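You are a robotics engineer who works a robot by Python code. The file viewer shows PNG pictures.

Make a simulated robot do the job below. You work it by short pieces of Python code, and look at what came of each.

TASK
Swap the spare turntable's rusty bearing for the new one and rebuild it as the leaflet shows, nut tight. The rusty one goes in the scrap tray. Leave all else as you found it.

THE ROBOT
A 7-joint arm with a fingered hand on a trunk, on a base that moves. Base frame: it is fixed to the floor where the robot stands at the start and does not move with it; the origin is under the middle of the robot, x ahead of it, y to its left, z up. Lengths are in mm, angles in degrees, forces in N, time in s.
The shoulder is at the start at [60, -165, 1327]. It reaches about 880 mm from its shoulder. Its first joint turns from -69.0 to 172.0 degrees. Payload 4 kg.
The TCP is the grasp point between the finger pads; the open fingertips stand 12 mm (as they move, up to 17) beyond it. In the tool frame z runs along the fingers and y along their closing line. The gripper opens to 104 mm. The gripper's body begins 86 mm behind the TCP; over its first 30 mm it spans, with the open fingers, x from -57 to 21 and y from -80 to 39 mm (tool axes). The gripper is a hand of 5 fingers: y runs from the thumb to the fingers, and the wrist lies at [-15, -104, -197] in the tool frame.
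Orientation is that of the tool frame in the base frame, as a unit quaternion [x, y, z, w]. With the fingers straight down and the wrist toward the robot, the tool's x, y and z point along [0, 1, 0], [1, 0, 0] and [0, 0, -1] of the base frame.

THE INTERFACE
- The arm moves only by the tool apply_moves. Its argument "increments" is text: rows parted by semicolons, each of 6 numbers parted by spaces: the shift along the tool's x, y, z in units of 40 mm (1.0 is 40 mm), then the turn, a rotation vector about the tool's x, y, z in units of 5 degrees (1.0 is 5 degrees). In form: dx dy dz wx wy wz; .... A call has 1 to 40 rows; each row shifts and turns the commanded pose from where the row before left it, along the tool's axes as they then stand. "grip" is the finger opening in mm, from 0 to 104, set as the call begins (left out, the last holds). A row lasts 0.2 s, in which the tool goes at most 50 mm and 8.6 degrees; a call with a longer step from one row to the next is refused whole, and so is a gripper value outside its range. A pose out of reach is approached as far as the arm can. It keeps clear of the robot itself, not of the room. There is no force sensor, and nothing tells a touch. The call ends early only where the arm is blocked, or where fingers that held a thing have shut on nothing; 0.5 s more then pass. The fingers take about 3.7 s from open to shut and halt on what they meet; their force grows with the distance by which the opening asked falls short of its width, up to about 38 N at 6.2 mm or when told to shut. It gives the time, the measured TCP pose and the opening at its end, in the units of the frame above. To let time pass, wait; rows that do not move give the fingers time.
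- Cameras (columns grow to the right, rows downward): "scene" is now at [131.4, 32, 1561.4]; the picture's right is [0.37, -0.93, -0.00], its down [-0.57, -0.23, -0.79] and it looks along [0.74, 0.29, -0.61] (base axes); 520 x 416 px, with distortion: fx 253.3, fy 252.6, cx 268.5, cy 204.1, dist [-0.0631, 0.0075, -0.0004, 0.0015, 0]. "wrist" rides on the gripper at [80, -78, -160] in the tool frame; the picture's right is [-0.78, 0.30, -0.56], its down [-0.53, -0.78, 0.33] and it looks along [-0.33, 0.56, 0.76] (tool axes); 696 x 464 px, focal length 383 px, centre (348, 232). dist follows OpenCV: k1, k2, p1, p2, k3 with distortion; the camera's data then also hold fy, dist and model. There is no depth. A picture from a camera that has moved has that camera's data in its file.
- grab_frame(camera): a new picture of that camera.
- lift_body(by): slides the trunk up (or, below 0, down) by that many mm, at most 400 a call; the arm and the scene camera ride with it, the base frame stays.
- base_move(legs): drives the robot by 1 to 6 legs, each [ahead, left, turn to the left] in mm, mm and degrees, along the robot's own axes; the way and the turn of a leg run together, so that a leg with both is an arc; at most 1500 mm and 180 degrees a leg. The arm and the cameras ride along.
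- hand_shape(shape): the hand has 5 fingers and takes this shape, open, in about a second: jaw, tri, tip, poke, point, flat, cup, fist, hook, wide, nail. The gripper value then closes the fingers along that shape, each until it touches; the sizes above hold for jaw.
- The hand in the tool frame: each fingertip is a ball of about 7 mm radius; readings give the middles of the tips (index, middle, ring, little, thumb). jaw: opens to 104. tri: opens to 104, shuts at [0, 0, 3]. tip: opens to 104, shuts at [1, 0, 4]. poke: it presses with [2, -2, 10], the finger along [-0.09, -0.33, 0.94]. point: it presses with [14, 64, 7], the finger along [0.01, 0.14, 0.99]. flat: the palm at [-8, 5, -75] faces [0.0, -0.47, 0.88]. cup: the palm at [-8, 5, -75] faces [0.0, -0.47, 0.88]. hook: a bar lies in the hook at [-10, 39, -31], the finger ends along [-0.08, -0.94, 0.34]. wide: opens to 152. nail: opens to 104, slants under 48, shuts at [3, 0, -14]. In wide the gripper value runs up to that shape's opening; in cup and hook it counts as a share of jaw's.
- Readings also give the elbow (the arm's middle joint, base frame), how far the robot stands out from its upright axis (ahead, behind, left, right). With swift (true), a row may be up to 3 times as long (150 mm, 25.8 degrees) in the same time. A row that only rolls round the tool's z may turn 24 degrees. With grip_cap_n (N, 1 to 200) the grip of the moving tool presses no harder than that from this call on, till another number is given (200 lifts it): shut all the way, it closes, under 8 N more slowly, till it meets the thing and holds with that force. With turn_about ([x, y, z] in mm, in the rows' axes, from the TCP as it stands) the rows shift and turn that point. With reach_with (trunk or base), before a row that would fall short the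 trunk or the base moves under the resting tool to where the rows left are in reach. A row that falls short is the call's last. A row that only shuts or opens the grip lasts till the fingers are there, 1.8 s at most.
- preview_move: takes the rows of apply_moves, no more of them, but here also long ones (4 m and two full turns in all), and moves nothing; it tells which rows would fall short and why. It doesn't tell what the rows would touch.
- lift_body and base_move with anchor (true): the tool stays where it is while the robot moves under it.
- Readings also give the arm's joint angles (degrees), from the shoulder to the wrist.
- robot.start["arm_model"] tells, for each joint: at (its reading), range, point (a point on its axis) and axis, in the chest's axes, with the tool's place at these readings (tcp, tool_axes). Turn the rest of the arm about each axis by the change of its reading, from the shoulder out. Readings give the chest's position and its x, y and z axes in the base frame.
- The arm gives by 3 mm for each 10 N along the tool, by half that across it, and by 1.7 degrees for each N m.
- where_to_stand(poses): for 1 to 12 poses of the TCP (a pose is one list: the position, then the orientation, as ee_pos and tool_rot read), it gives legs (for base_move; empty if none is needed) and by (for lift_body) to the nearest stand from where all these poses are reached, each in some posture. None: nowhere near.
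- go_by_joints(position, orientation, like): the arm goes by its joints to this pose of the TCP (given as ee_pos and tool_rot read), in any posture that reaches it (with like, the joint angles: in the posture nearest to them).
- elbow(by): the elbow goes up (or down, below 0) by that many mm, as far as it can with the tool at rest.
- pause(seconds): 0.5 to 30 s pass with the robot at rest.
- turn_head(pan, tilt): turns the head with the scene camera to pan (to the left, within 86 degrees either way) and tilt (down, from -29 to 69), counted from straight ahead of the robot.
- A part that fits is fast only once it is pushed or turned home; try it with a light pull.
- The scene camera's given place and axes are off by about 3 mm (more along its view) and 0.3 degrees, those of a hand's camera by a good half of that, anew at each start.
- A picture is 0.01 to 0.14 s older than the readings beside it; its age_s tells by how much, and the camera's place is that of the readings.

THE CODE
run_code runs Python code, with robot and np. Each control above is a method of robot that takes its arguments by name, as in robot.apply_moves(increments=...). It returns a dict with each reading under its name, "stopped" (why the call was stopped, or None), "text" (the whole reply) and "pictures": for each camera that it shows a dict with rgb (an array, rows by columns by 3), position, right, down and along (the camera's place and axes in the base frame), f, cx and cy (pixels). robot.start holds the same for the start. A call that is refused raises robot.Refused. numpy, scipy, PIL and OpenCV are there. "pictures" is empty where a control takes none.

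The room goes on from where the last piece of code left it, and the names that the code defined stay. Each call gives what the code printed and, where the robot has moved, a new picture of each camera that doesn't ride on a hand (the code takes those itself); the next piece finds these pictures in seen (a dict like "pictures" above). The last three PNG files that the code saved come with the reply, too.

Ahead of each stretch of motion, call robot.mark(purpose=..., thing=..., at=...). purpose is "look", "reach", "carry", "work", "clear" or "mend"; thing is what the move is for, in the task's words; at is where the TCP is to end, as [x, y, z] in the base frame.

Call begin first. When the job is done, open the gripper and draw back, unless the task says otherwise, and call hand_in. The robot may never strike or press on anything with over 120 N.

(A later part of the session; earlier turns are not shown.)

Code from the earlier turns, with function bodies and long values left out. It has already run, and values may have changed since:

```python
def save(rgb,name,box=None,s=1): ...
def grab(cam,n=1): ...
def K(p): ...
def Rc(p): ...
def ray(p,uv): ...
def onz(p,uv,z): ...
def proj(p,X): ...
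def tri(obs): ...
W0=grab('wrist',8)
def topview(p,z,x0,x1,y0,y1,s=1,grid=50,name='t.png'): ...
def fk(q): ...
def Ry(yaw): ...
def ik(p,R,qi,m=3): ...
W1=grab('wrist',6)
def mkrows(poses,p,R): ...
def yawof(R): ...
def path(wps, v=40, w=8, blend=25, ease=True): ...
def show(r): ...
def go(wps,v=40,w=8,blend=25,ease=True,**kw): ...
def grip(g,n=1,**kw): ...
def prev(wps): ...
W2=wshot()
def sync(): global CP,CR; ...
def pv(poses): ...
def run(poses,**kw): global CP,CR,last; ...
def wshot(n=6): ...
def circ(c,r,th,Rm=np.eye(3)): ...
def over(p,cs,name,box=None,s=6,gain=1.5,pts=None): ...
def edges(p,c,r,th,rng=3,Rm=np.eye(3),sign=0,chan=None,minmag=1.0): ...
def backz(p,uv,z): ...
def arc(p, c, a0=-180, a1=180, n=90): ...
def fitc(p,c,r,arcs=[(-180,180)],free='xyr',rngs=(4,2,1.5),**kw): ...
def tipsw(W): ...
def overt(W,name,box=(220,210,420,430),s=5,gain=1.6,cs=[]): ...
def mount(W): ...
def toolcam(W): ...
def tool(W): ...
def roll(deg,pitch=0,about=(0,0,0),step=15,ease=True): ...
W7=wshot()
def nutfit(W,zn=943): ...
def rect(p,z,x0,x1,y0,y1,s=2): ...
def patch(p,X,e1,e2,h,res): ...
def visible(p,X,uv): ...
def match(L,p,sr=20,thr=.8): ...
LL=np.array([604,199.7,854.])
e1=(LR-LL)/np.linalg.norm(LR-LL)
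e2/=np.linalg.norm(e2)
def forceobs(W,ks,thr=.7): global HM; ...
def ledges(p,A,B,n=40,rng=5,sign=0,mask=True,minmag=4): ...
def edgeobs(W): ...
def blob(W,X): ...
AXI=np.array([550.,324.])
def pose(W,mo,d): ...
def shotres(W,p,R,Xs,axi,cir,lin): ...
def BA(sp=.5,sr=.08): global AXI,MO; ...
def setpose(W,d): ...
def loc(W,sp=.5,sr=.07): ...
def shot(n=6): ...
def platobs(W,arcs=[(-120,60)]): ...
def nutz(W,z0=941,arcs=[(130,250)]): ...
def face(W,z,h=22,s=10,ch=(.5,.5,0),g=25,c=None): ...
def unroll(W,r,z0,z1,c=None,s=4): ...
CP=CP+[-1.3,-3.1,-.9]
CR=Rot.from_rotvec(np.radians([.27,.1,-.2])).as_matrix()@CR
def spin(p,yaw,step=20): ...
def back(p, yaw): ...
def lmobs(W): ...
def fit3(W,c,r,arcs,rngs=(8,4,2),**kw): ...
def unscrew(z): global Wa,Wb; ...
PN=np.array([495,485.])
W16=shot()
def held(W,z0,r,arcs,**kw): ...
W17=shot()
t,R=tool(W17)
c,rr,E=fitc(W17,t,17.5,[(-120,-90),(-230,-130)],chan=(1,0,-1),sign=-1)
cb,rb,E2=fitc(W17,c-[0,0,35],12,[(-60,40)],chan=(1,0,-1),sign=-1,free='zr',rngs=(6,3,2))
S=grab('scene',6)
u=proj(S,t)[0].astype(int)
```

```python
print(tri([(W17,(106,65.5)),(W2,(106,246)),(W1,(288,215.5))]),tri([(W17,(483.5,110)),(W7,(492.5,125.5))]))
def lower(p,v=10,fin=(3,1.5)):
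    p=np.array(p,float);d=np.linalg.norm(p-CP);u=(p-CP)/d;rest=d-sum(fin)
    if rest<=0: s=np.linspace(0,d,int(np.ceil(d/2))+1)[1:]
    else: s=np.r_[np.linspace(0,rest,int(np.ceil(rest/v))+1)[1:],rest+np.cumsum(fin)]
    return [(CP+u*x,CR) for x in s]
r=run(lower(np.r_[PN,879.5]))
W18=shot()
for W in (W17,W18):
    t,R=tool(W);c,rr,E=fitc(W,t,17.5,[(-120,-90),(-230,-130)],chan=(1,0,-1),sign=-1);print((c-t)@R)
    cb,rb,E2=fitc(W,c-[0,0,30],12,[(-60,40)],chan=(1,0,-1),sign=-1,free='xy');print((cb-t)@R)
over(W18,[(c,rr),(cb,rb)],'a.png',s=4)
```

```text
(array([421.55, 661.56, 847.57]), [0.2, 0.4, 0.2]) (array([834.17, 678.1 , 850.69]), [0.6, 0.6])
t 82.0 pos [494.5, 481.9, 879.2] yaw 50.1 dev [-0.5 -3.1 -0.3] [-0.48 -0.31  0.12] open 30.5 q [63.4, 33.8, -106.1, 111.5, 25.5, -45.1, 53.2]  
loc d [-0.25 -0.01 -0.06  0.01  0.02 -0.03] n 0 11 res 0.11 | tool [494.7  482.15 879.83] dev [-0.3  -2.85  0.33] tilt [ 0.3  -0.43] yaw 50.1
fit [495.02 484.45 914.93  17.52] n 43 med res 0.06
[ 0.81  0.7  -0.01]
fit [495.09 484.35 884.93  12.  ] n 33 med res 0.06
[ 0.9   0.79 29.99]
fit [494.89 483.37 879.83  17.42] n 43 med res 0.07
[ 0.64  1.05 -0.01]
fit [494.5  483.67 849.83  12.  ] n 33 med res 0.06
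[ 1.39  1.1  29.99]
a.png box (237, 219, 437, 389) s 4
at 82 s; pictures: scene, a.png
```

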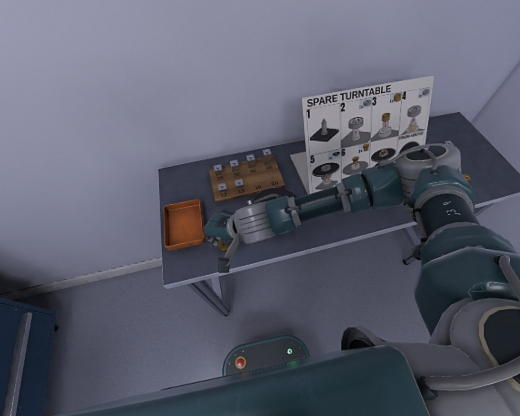

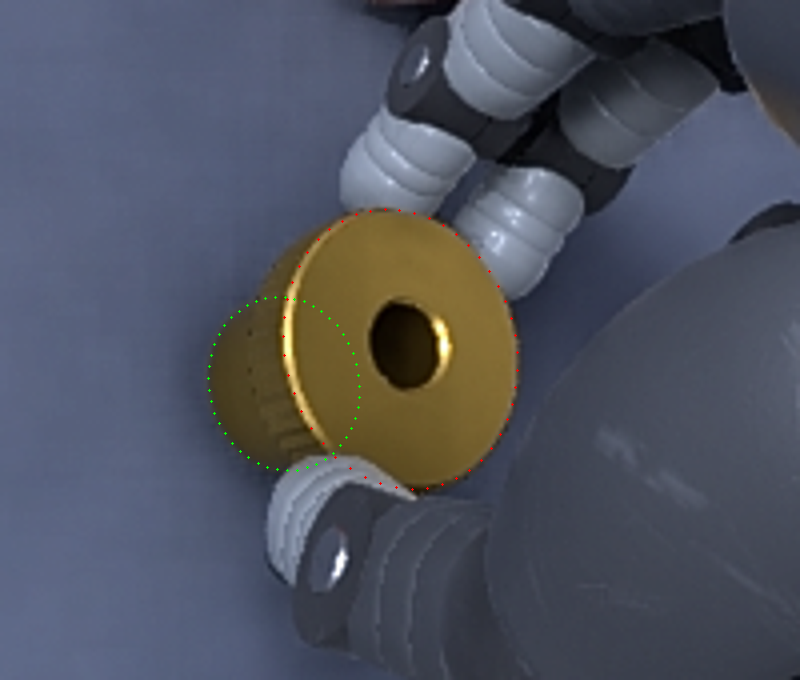

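```python
robot.mark(purpose='clear',thing='nut',at=[495,485,930])
r=grip(46)
W19=shot();t,R=tool(W19);NUTPOS=fitc(W19,t,17.5,[(-270,-90)],chan=(1,0,-1),sign=-1,free='xyz')[0];fitc(W19,t,17.5,[(-270,-90)],chan=(1,0,-1),sign=-1);NUTCP=(CP.copy(),CR.copy())
robot.mark(purpose='reach',thing='platter',at=[551,324,929])
r=go([(np.r_[PN,955],45),(np.r_[AXI+[.5,1.2],962],20),(np.r_[AXI+[.5,1.2],945],20)],v=35,blend=25,grip=68)
W20=shot();fit3(W20,np.r_[AXI,917],73,[(-125,55)],sign=1,rngs=(4,3,2));c,rr,E=fitc(W20,np.r_[AXI,929.8],25.1,[(-180,180)],sign=-1)
t,R=tool(W20);print('hub in tool',(c-t)@R,c-t)
save(W20['rgb'],'w.png',s=2);overt(W20,'a.png',cs=[(c,rr)]);overt(W19,'b.png',s=3)
```

```text
t 83.5 pos [494.6, 482.1, 879.6] yaw 50.1 dev [-0.4 -2.9  0.1] [-0.48 -0.31  0.12] open 46.6 q [63.5, 33.8, -106.1, 111.5, 25.6, -45.1, 53.1]  
tips [[9.0, 30.1, 2.6], [-7.5, 30.5, 4.4], [-24.3, -8.3, -57.8], [-35.4, -8.2, -63.3], [0.4, -30.6, 3.5]]
loc d [-0.22 -0.01 -0.05  0.01  0.02 -0.03] n 0 11 res 0.15 | tool [494.74 482.28 880.24] dev [-0.26 -2.72  0.74] tilt [ 0.3  -0.42] yaw 50.1
fit [494.27 483.36 879.7   17.5 ] n 60 med res 0.06
fit [493.89 483.34 880.24  17.44] n 60 med res 0.05
t 85.8 pos [551.6, 324.7, 946.0] yaw 20.2 dev [-0.03 -0.23  1.  ] [-0.19  0.13  0.2 ] open 65.6 q [68.4, 55.8, -99.9, 120.3, 29.5, -52.7, 65.7]  
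loc d [-0.06  0.25  0.19  0.05 -0.01 -0.01] n 8 2 res 0.29 | tool [550.84 325.25 946.28] dev [-0.79  0.32  1.28] tilt [-0.07 -0.31] yaw 20.3
fit3 [551.94 323.39 916.36   0.46  -0.45] 57 res 0.04
fit [551.76 323.48 929.8   25.09] n 120 med res 0.05
hub in tool [-1.9   0.3  16.49] [  0.92  -1.77 -16.48]
at 86 s; pictures: scene, w.png, a.png, b.png
```

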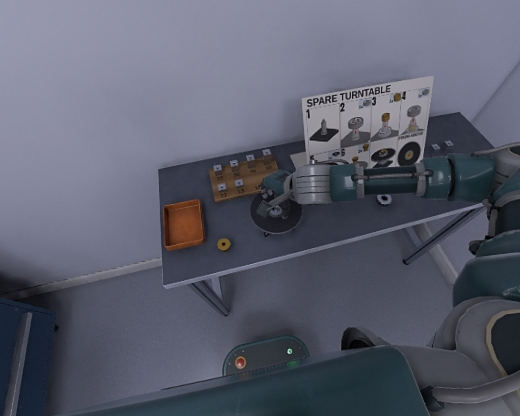

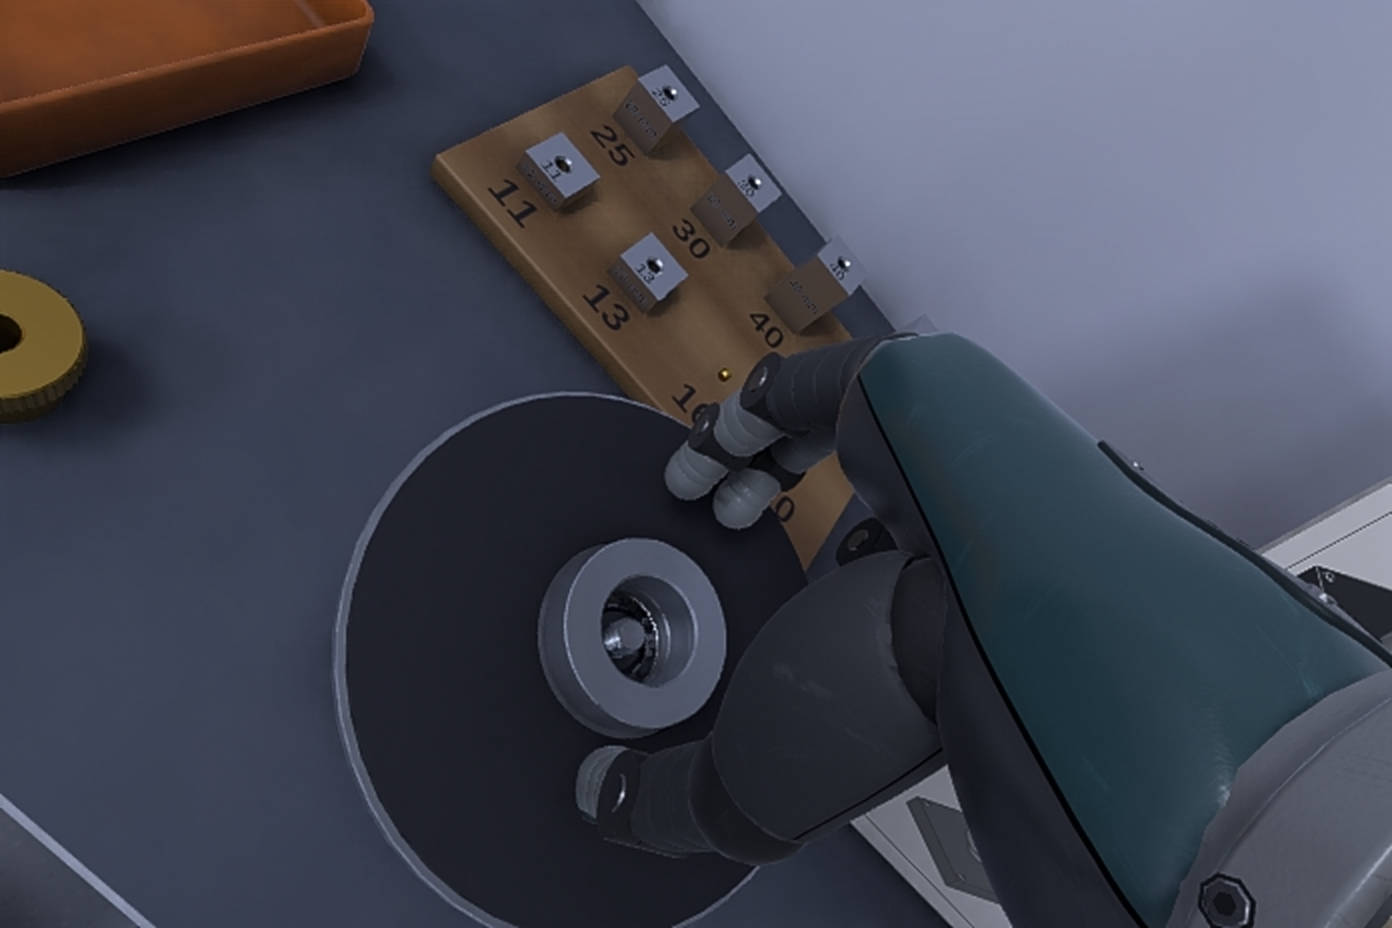

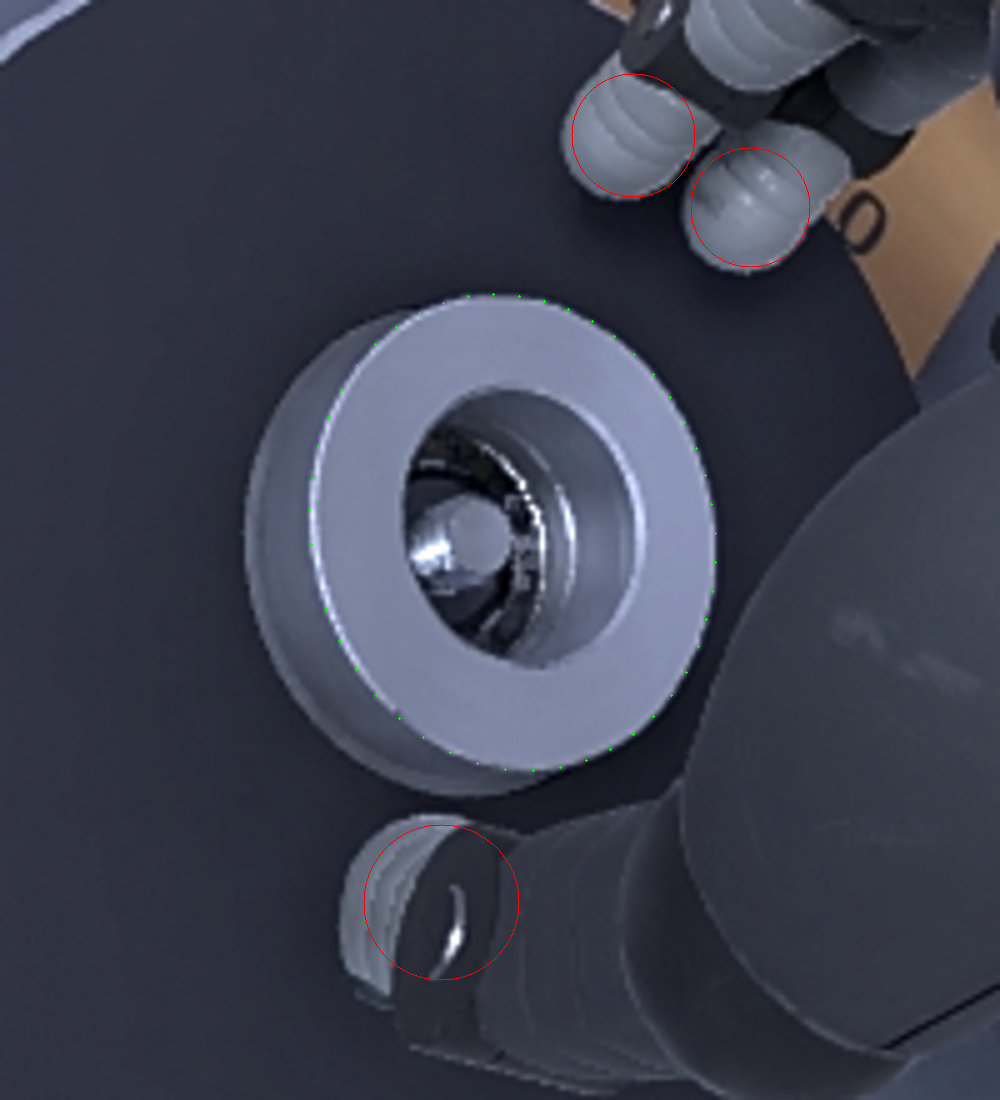

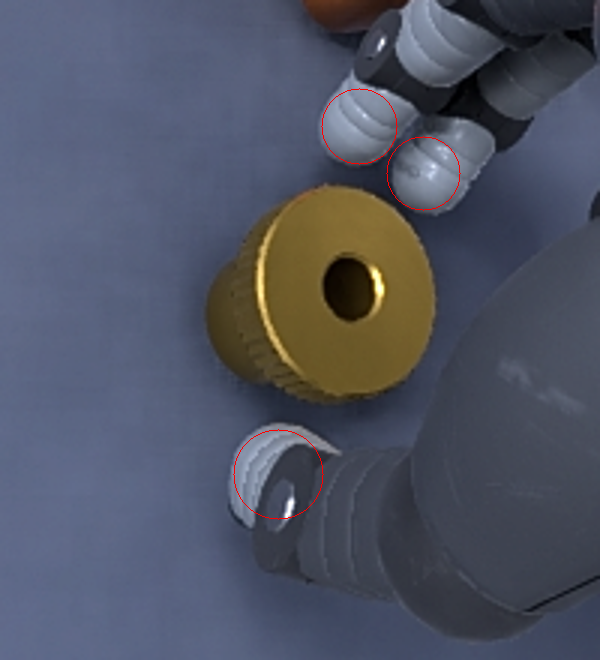

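```python
r=run(lower(CP+[.7,-1.6,-17.0],fin=(3,)))
r=grip(38,grip_cap_n=28)
W21=shot();c,Rm,E=fit3(W21,np.r_[AXI,917],73,[(-125,45)],sign=1,rngs=(4,3,2));t,R=tool(W21);print((c-t)@R);PLATCP=(CP.copy(),CR.copy())
robot.mark(purpose='carry',thing='platter',at=[535,125,915])
r=run([(CP+[0,0,d],CR) for d in (2,6,12,18)]);print(r['fingertips'])
W22=shot();t,R=tool(W22);c,Rm,E=fit3(W22,t-[0,0,12.5],73,[(-125,45)],sign=1,rngs=(8,4,2));print((c-t)@R)
save(np.hstack([W21['rgb'],W22['rgb']]),'w.png')
```

```text
t 86.5 pos [552.4, 322.9, 931.0] yaw 20.2 dev [ 0.07 -0.43  3.  ] [-0.25  0.04  0.2 ] open 65.7 q [66.4, 55.4, -100.1, 118.3, 27.4, -50.9, 65.9]  
t 87.8 pos [552.1, 322.5, 931.2] yaw 20.2 dev [-0.23 -0.83  3.2 ] [-0.07 -0.09  0.2 ] open 39.5 q [66.2, 55.6, -100.0, 118.4, 27.2, -50.7, 66.1]  
tips [[9.5, 28.3, 3.6], [-8.5, 26.6, 2.6], [-24.4, -6.6, -59.8], [-36.0, -7.2, -65.2], [-0.1, -28.5, 3.1]]
loc d [-1.38  0.19  0.3   0.03  0.06  0.01] n 8 1 res 0.49 | tool [551.92 321.53 930.69] dev [-0.4  -1.8   2.69] tilt [ 0.09 -0.08] yaw 20.3
fit3 [552.21 323.47 916.42   0.18  -0.34] 56 res 0.04
[ 1.75  0.93 14.27]
t 89.1 pos [552.5, 321.3, 948.7] yaw 20.4 dev [ 0.17 -2.03  2.7 ] [-0.25  0.04  0.36] open 39.4 q [67.9, 56.3, -99.2, 120.4, 29.7, -52.6, 64.9]  
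[[10.0, 27.9, 3.9], [-8.6, 27.1, 4.4], [-24.3, -5.3, -64.7], [-37.0, -4.8, -70.2], [-1.7, -30.0, 3.7]]
loc d [-1.44  0.94  0.09  0.09  0.1   0.08] n 8 2 res 0.36 | tool [551.5  322.08 947.04] dev [-0.82 -1.24  1.04] tilt [-0.13 -0.26] yaw 20.3
fit3 [551.   323.87 931.51  -0.2   -0.71] 55 res 0.05
[ 1.9   0.21 15.53]
at 89 s; pictures: scene, w.png
```

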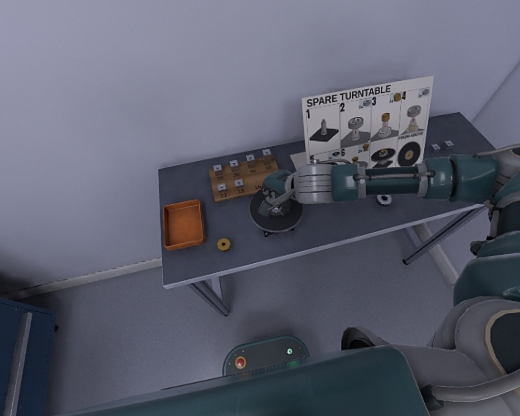

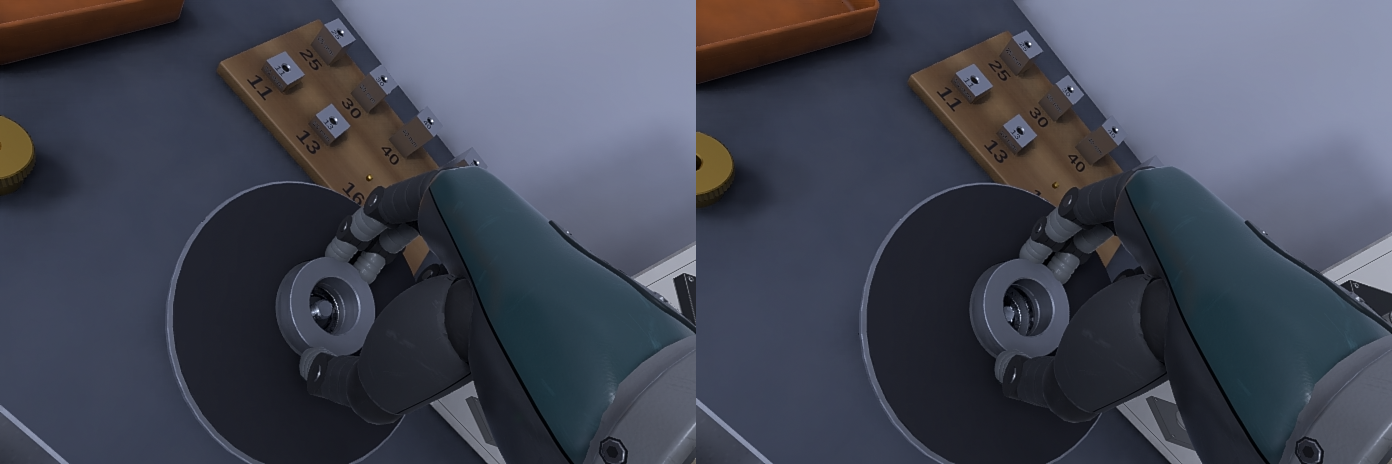

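```python
overt(W21,'a.png',box=(240,200,440,400));overt(W22,'b.png',box=(240,200,440,400))
# leaflet panel 5 rectified
t_,uv=patch(W0,LL+60*e1+65*e2,e1,-e2,400,.17);save(t_,'c.png')
```

```text
at 89 s; pictures: a.png, b.png, c.png
```

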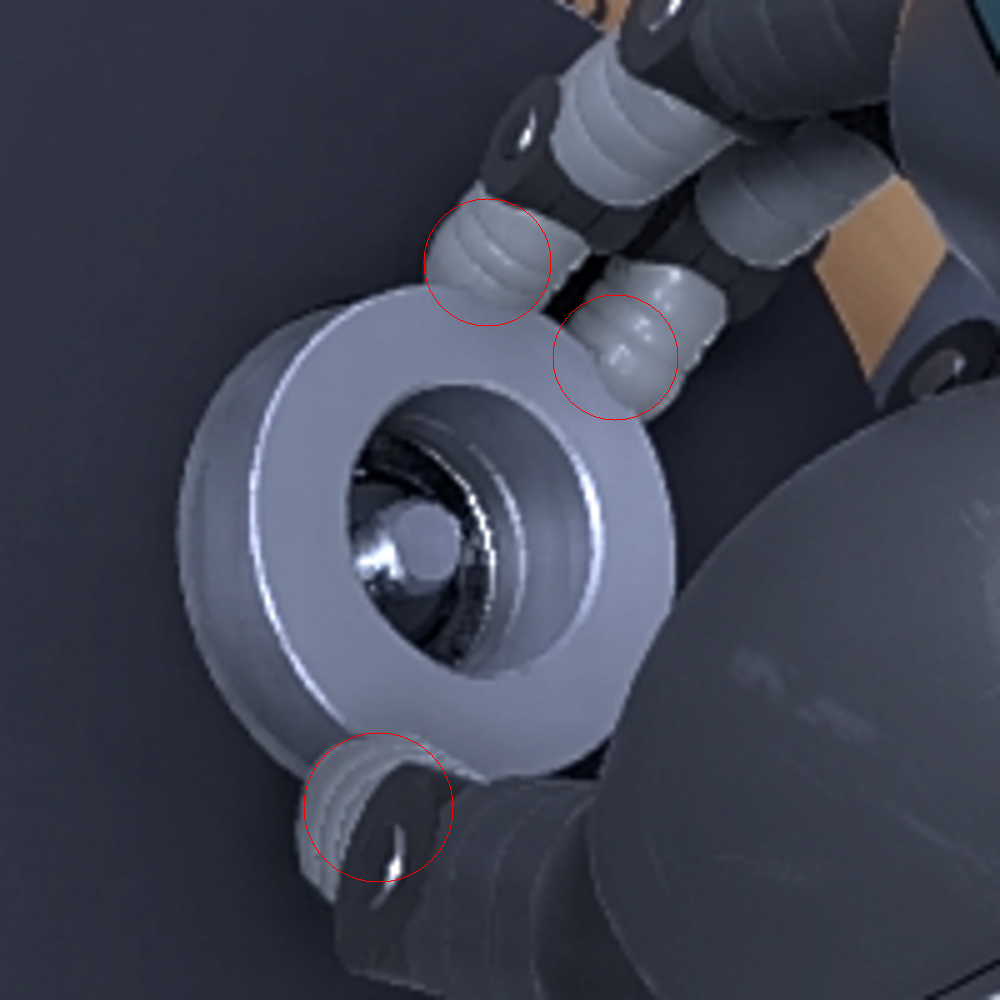

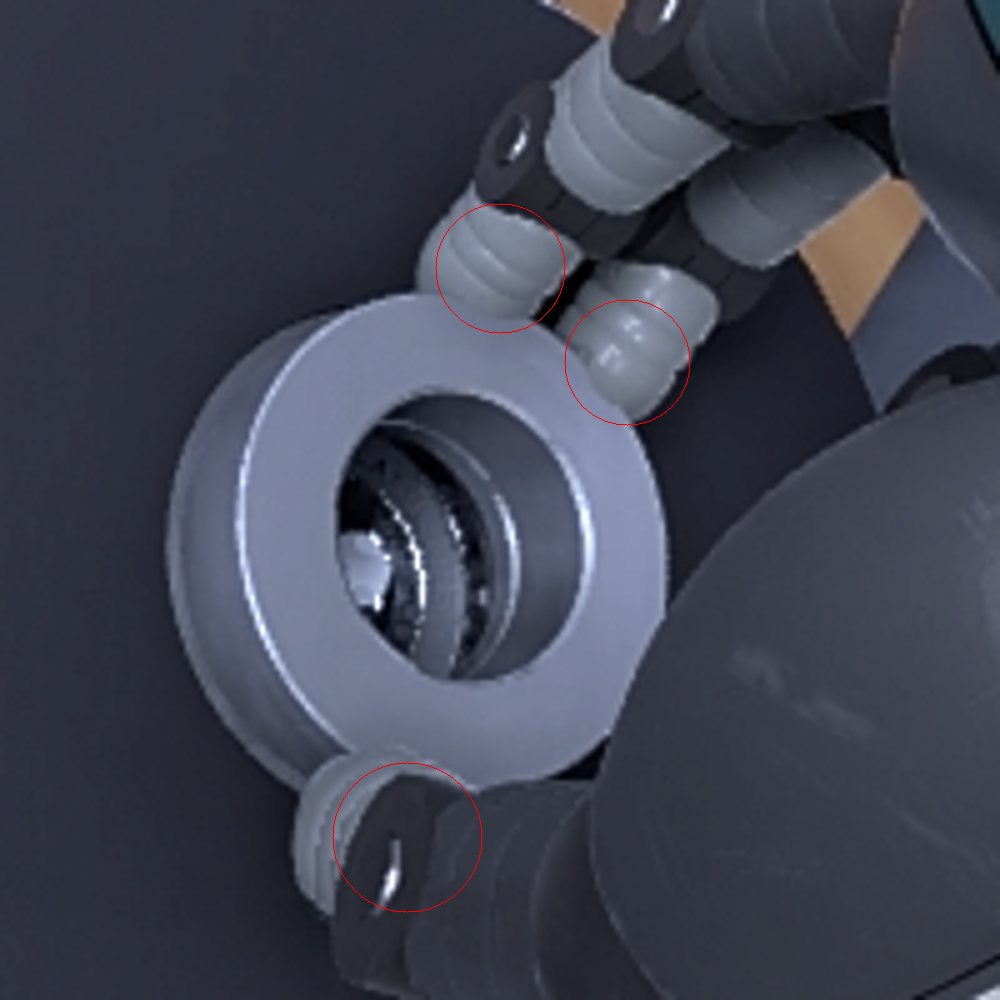

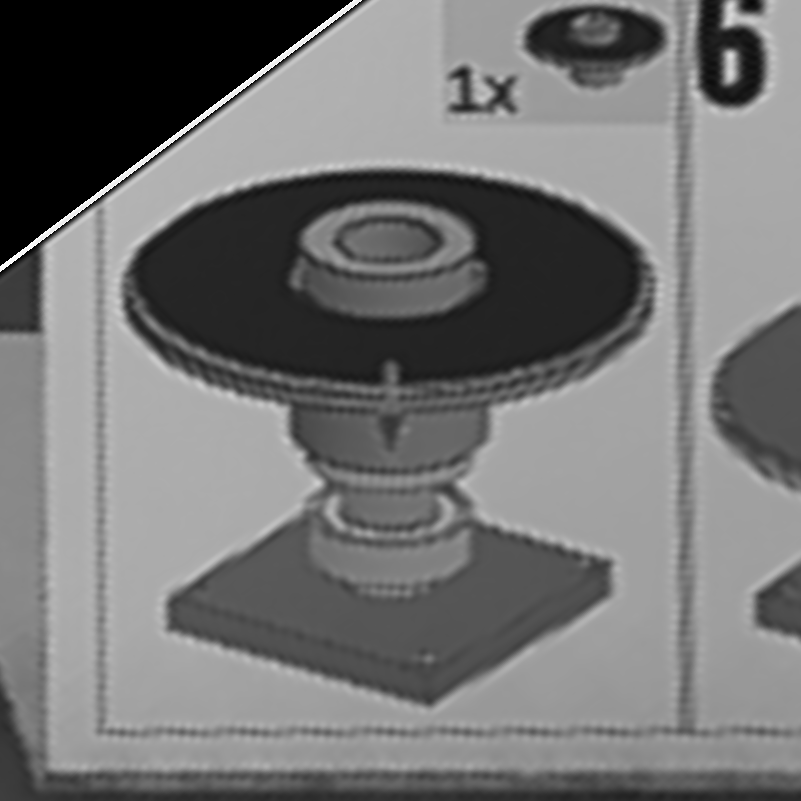

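```python
over(W0,[(np.r_[AXI,z],28) for z in (864,870,876)],'a.png',box=(220,0,380,80),s=8,gain=2.5)
r=run([(CP+[0,0,d],CR) for d in (5,14,24,34,44,52,56)]);print(r['fingertips'])
def platin(W):
    t,R=tool(W);c,Rm,E=fit3(W,t-[0,0,15],73,[(-125,45)],sign=1,rngs=(8,4,2));print('platter in tool',(c-t)@R);return c,Rm
W23=shot();platin(W23)
save(W23['rgb'],'w.png',s=2)
S=grab('scene',6);u=proj(S,np.r_[AXI,930])[0].astype(int);save(S['rgb'],'b.png',(u[0]-50,u[1]-45,u[0]+50,u[1]+45),9)
```

```text
a.png box (220, 0, 380, 80) s 8
t 91.0 pos [552.0, 321.2, 1003.6] yaw 20.4 dev [-0.33 -2.13  1.6 ] [-0.25  0.04  0.36] open 40.8 q [75.1, 58.6, -97.7, 125.3, 38.6, -56.8, 61.8]  
[[8.8, 27.5, 4.6], [-9.1, 27.0, 4.5], [-24.3, -5.3, -64.7], [-37.0, -4.8, -70.2], [0.0, -30.7, 3.0]]
loc d [ 0.01  0.93 -0.15  0.09  0.02  0.09] n 7 3 res 0.22 | tool [ 551.19  321.95 1003.15] dev [-1.14 -1.37  1.15] tilt [-0.01 -0.2 ] yaw 20.3
fit3 [550.32 323.62 987.58   0.03  -0.65] 55 res 0.04
platter in tool [ 1.91 -0.21 15.57]
at 91 s; pictures: scene, a.png, w.png, b.png
```

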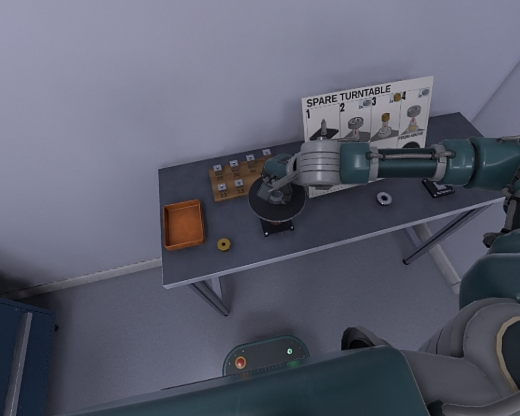

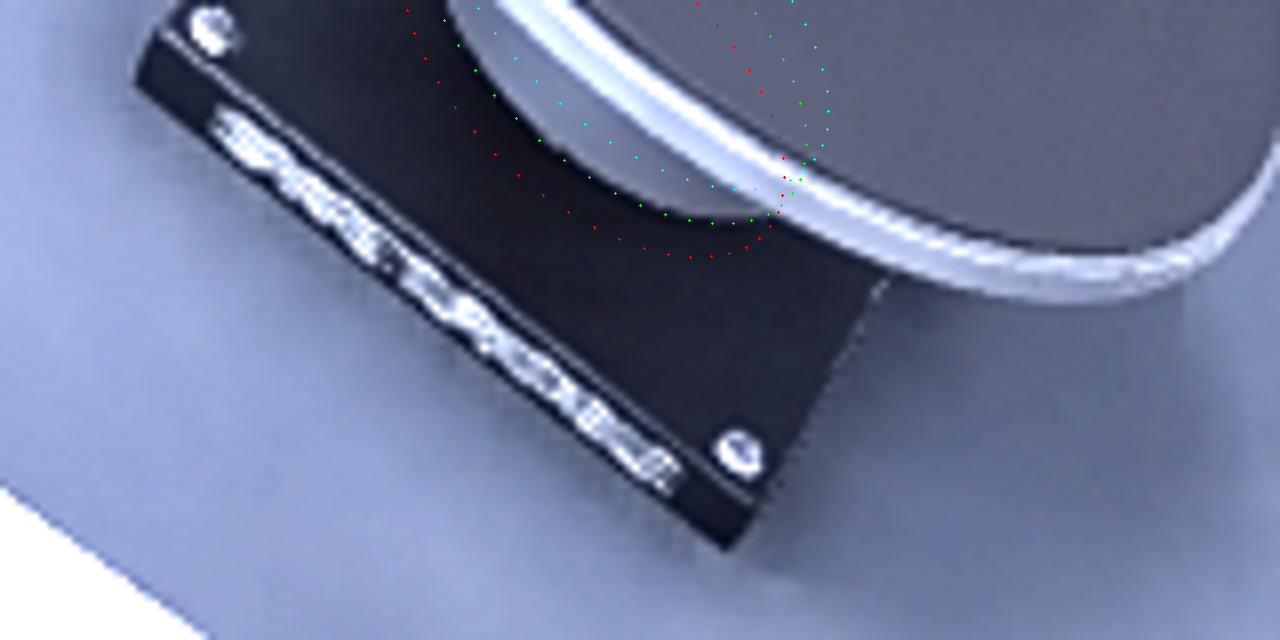

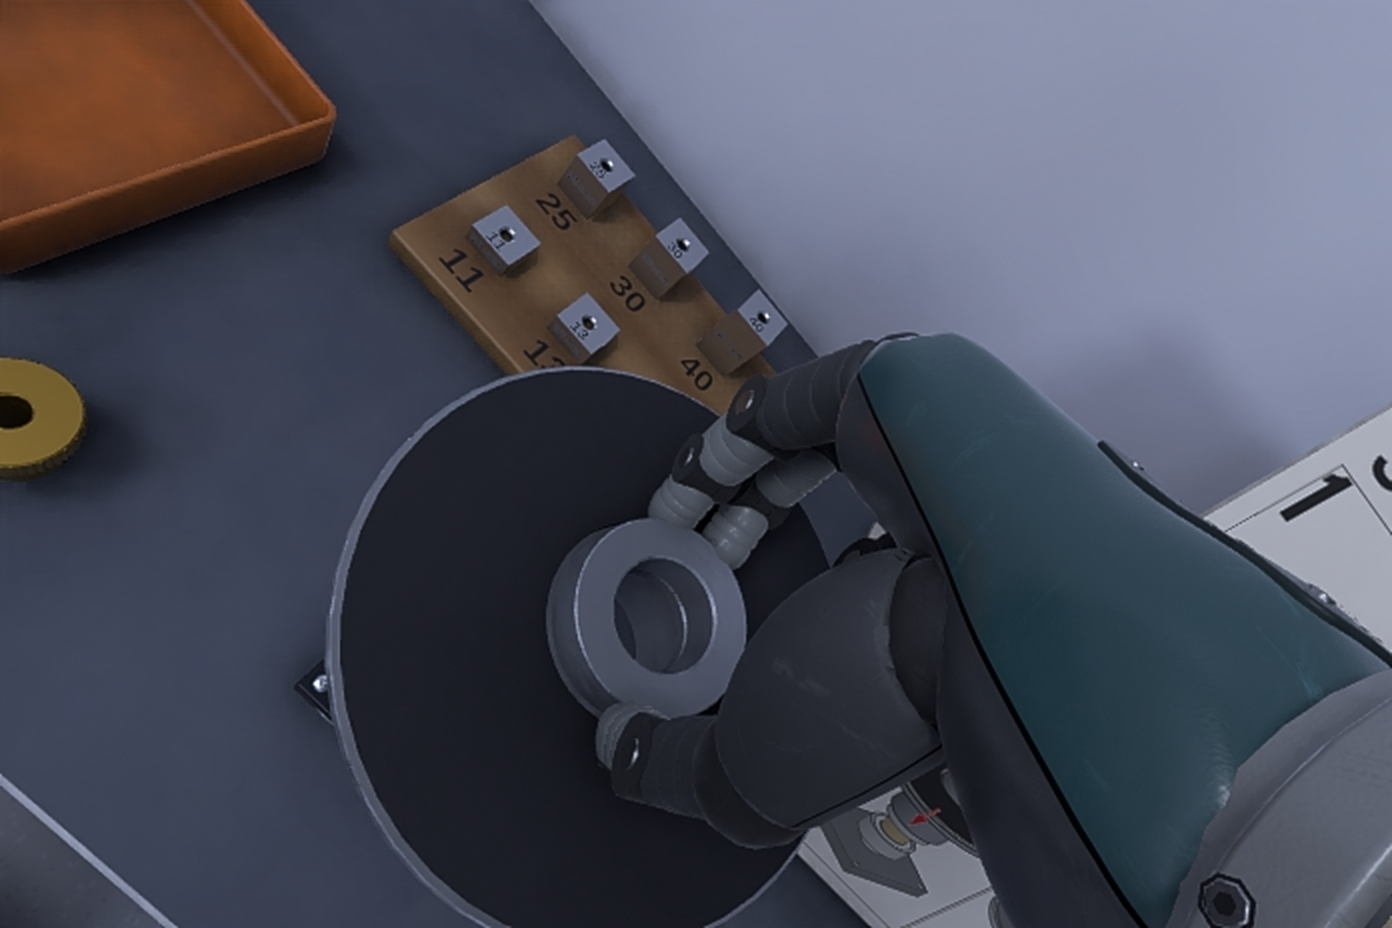

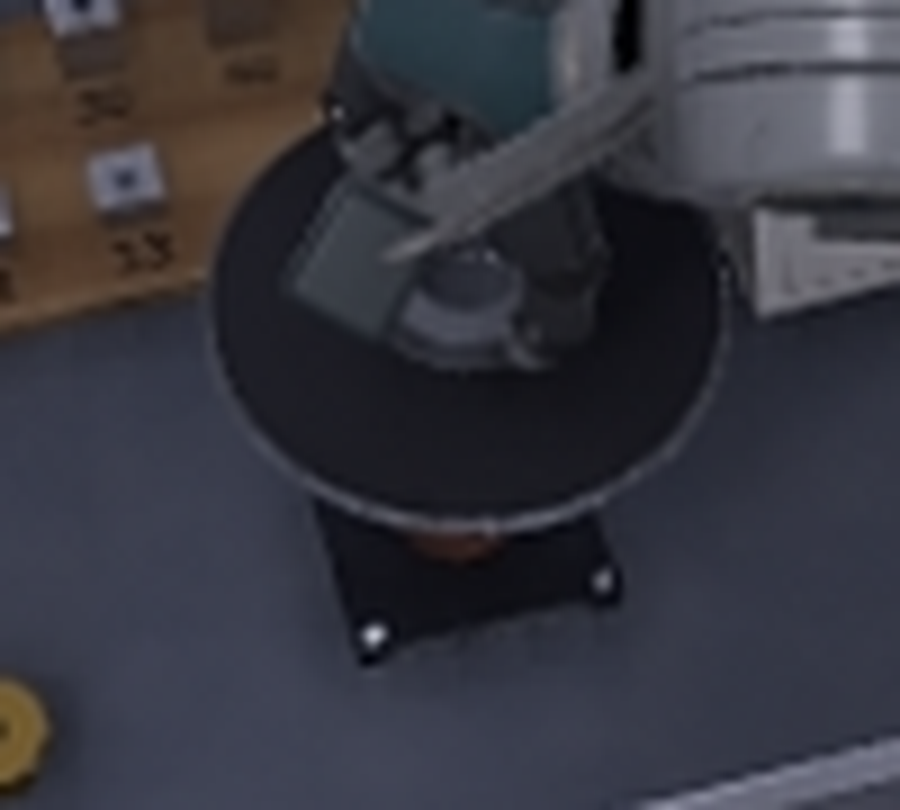

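```python
PP=np.array([530,135.])
robot.mark(purpose='carry',thing='platter',at=[530,135,911])
r=go([(np.r_[PP+[0,20],1000],20),(np.r_[PP,965],20),(np.r_[PP,922],20)],v=24,blend=25)
W24=shot();platin(W24)
save(W24['rgb'],'w.png',s=2)
```

```text
t 93.9 pos [531.1, 134.4, 924.9] yaw 20.4 dev [ 1.1 -0.6  2.9] [-0.25  0.04  0.36] open 40.1 q [70.9, 80.4, -106.9, 112.2, 46.1, -25.4, 36.8]  
loc d [-0.78  0.05  0.28  0.02  0.   -0.03] n 7 6 res 1.04 | tool [530.2  134.14 924.39] dev [ 0.2  -0.86  2.39] tilt [-0.02 -0.23] yaw 20.3
fit3 [529.15 135.62 908.99  -0.6   -0.88] 55 res 0.04
platter in tool [ 1.81 -0.44 15.4 ]
at 94 s; pictures: scene, w.png
```

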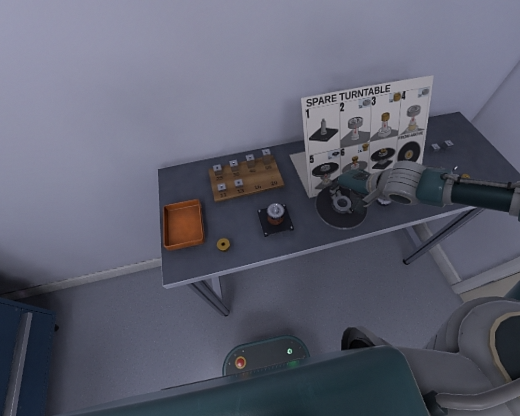

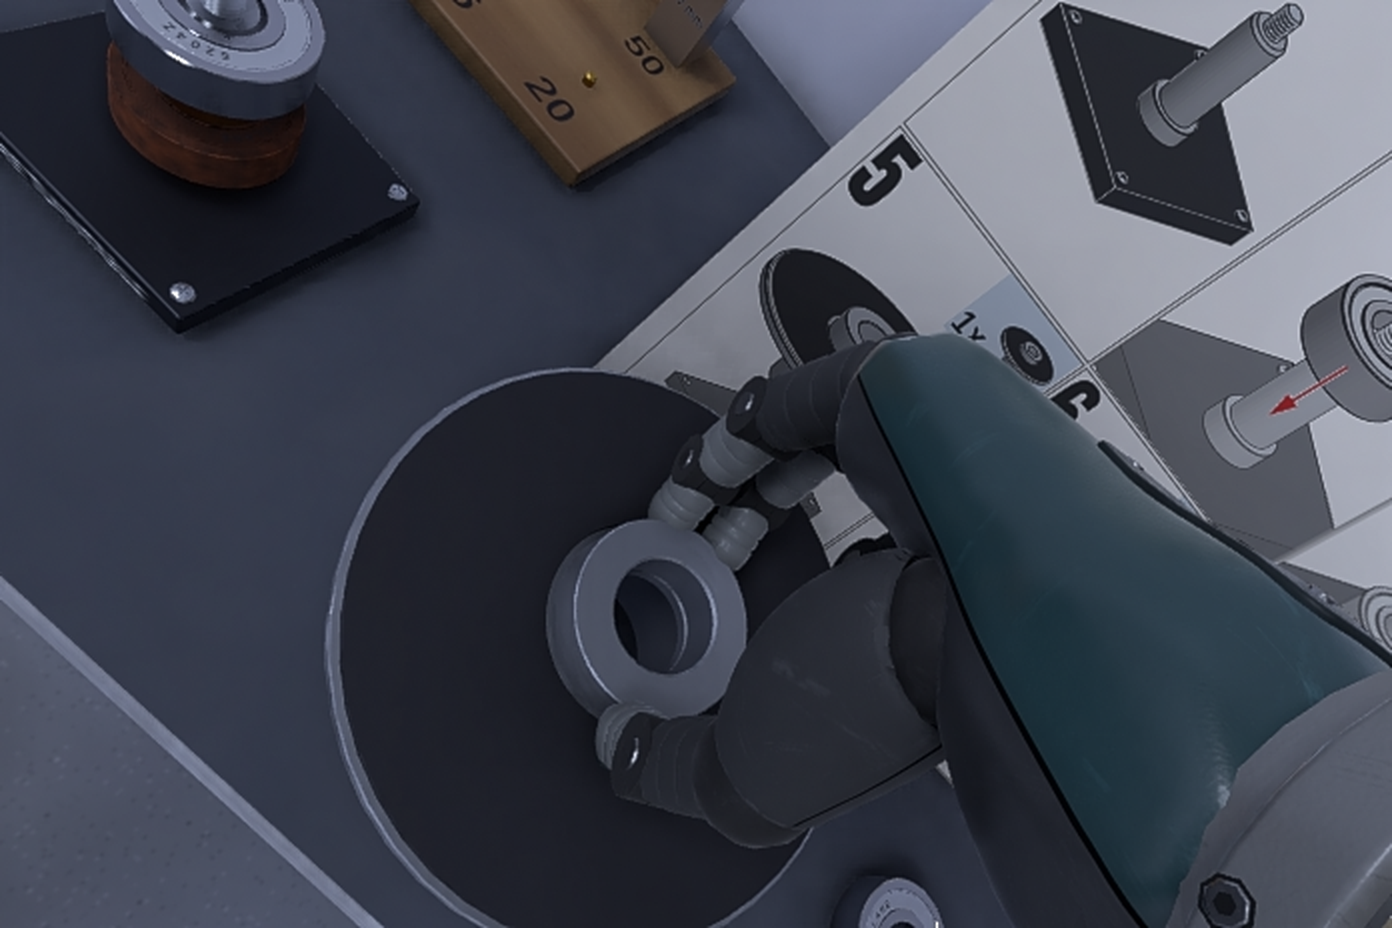

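```python
r=run(lower(CP+[0,0,-14.7],v=6,fin=(2.5,1.5)))
W25=shot();platin(W25)
```

```text
t 94.8 pos [532.0, 133.1, 911.2] yaw 20.4 dev [ 2.  -1.9  3.9] [-0.32 -0.06  0.36] open 40.4 q [68.5, 79.1, -106.5, 110.7, 42.7, -24.0, 39.7]  
loc d [-0.63  0.47 -0.51  0.06  0.05  0.02] n 7 5 res 1.00 | tool [530.14 134.2  910.89] dev [ 0.14 -0.8   3.59] tilt [ 0.   -0.26] yaw 20.2
fit3 [529.1  135.35 896.17  -0.96  -0.9 ] 55 res 0.05
platter in tool [ 1.5  -0.55 14.71]
at 95 s; pictures: scene
```

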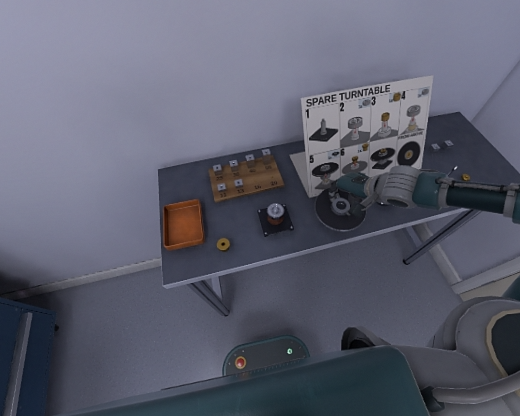

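```python
robot.mark(purpose='clear',thing='platter',at=[530,135,950])
r=grip(64)
CP=CP+[0,-.8,2.0]
W26=shot();PLATPOS=platin(W26)[0];PLATSET=(CP.copy(),CR.copy())
robot.mark(purpose='reach',thing='upper (good) bearing',at=[551,324,909])
r=go([(np.r_[CP[:2],955],20),(np.r_[AXI,955],20),(np.r_[AXI,933],20)],v=35,blend=22)
W27=shot();save(W27['rgb'],'w.png',s=2)
c,rr,E=fitc(W27,np.r_[AXI,911],23.4,[(-265,-95)],sign=-1)
fitc(W27,np.r_[AXI,911],23.4,[(-265,-95)],sign=-1,free='xyz')
t,R=tool(W27);print('in tool',(c-t)@R,c-t)
over(W27,[(c,rr),(c-[0,0,14],23.5),(c-[0,0,29],23.5),(c-[0,0,43],23.5),(c+[0,0,9],4)],'a.png')
over(W26,[(c,rr),(c-[0,0,14],23.5),(c-[0,0,29],23.5),(c-[0,0,43],23.5),(c+[0,0,9],4)],'b.png',box=(0,0,230,170),s=5)
```

```text
t 96.5 pos [530.6, 133.2, 909.2] yaw 20.2 dev [ 0.6 -1.8  1.9] [-0.16 -0.03  0.2 ] open 64.4 q [68.3, 78.9, -106.5, 110.3, 42.6, -23.6, 39.8]  
tips [[8.2, 39.8, 4.5], [-8.4, 38.0, 4.4], [-24.6, -7.0, -54.9], [-37.0, -8.1, -63.4], [-0.3, -39.6, 2.5]]
loc d [-0.51  0.03  1.02 -0.   -0.06  0.01] n 7 5 res 0.81 | tool [530.44 134.29 909.4 ] dev [0.44 0.09 0.1 ] tilt [ 0.27 -0.18] yaw 20.3
fit3 [529.44 134.32 895.01   0.29  -0.76] 54 res 0.05
platter in tool [ 0.44 -0.97 14.39]
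t 98.8 pos [550.5, 323.7, 932.6] yaw 20.2 dev [-0.63 -0.03 -0.4 ] [-0.25  0.04  0.2 ] open 65.0 q [66.2, 55.4, -99.5, 119.1, 27.4, -51.9, 66.1]  
loc d [ 0.    0.21  0.02  0.02 -0.02  0.02] n 8 2 res 0.40 | tool [549.64 324.07 932.5 ] dev [-1.49  0.34 -0.5 ] tilt [ 0.07 -0.23] yaw 20.2
fit [550.98 323.78 911.    23.47] n 53 med res 0.08
fit [550.68 323.93 911.53  23.4 ] n 53 med res 0.08
in tool [-0.64  1.16 21.5 ] [  1.34  -0.29 -21.5 ]
a.png box (218, 228, 418, 398) s 6
b.png box (0, 0, 230, 170) s 5
at 99 s; pictures: scene, w.png, a.png, b.png
```

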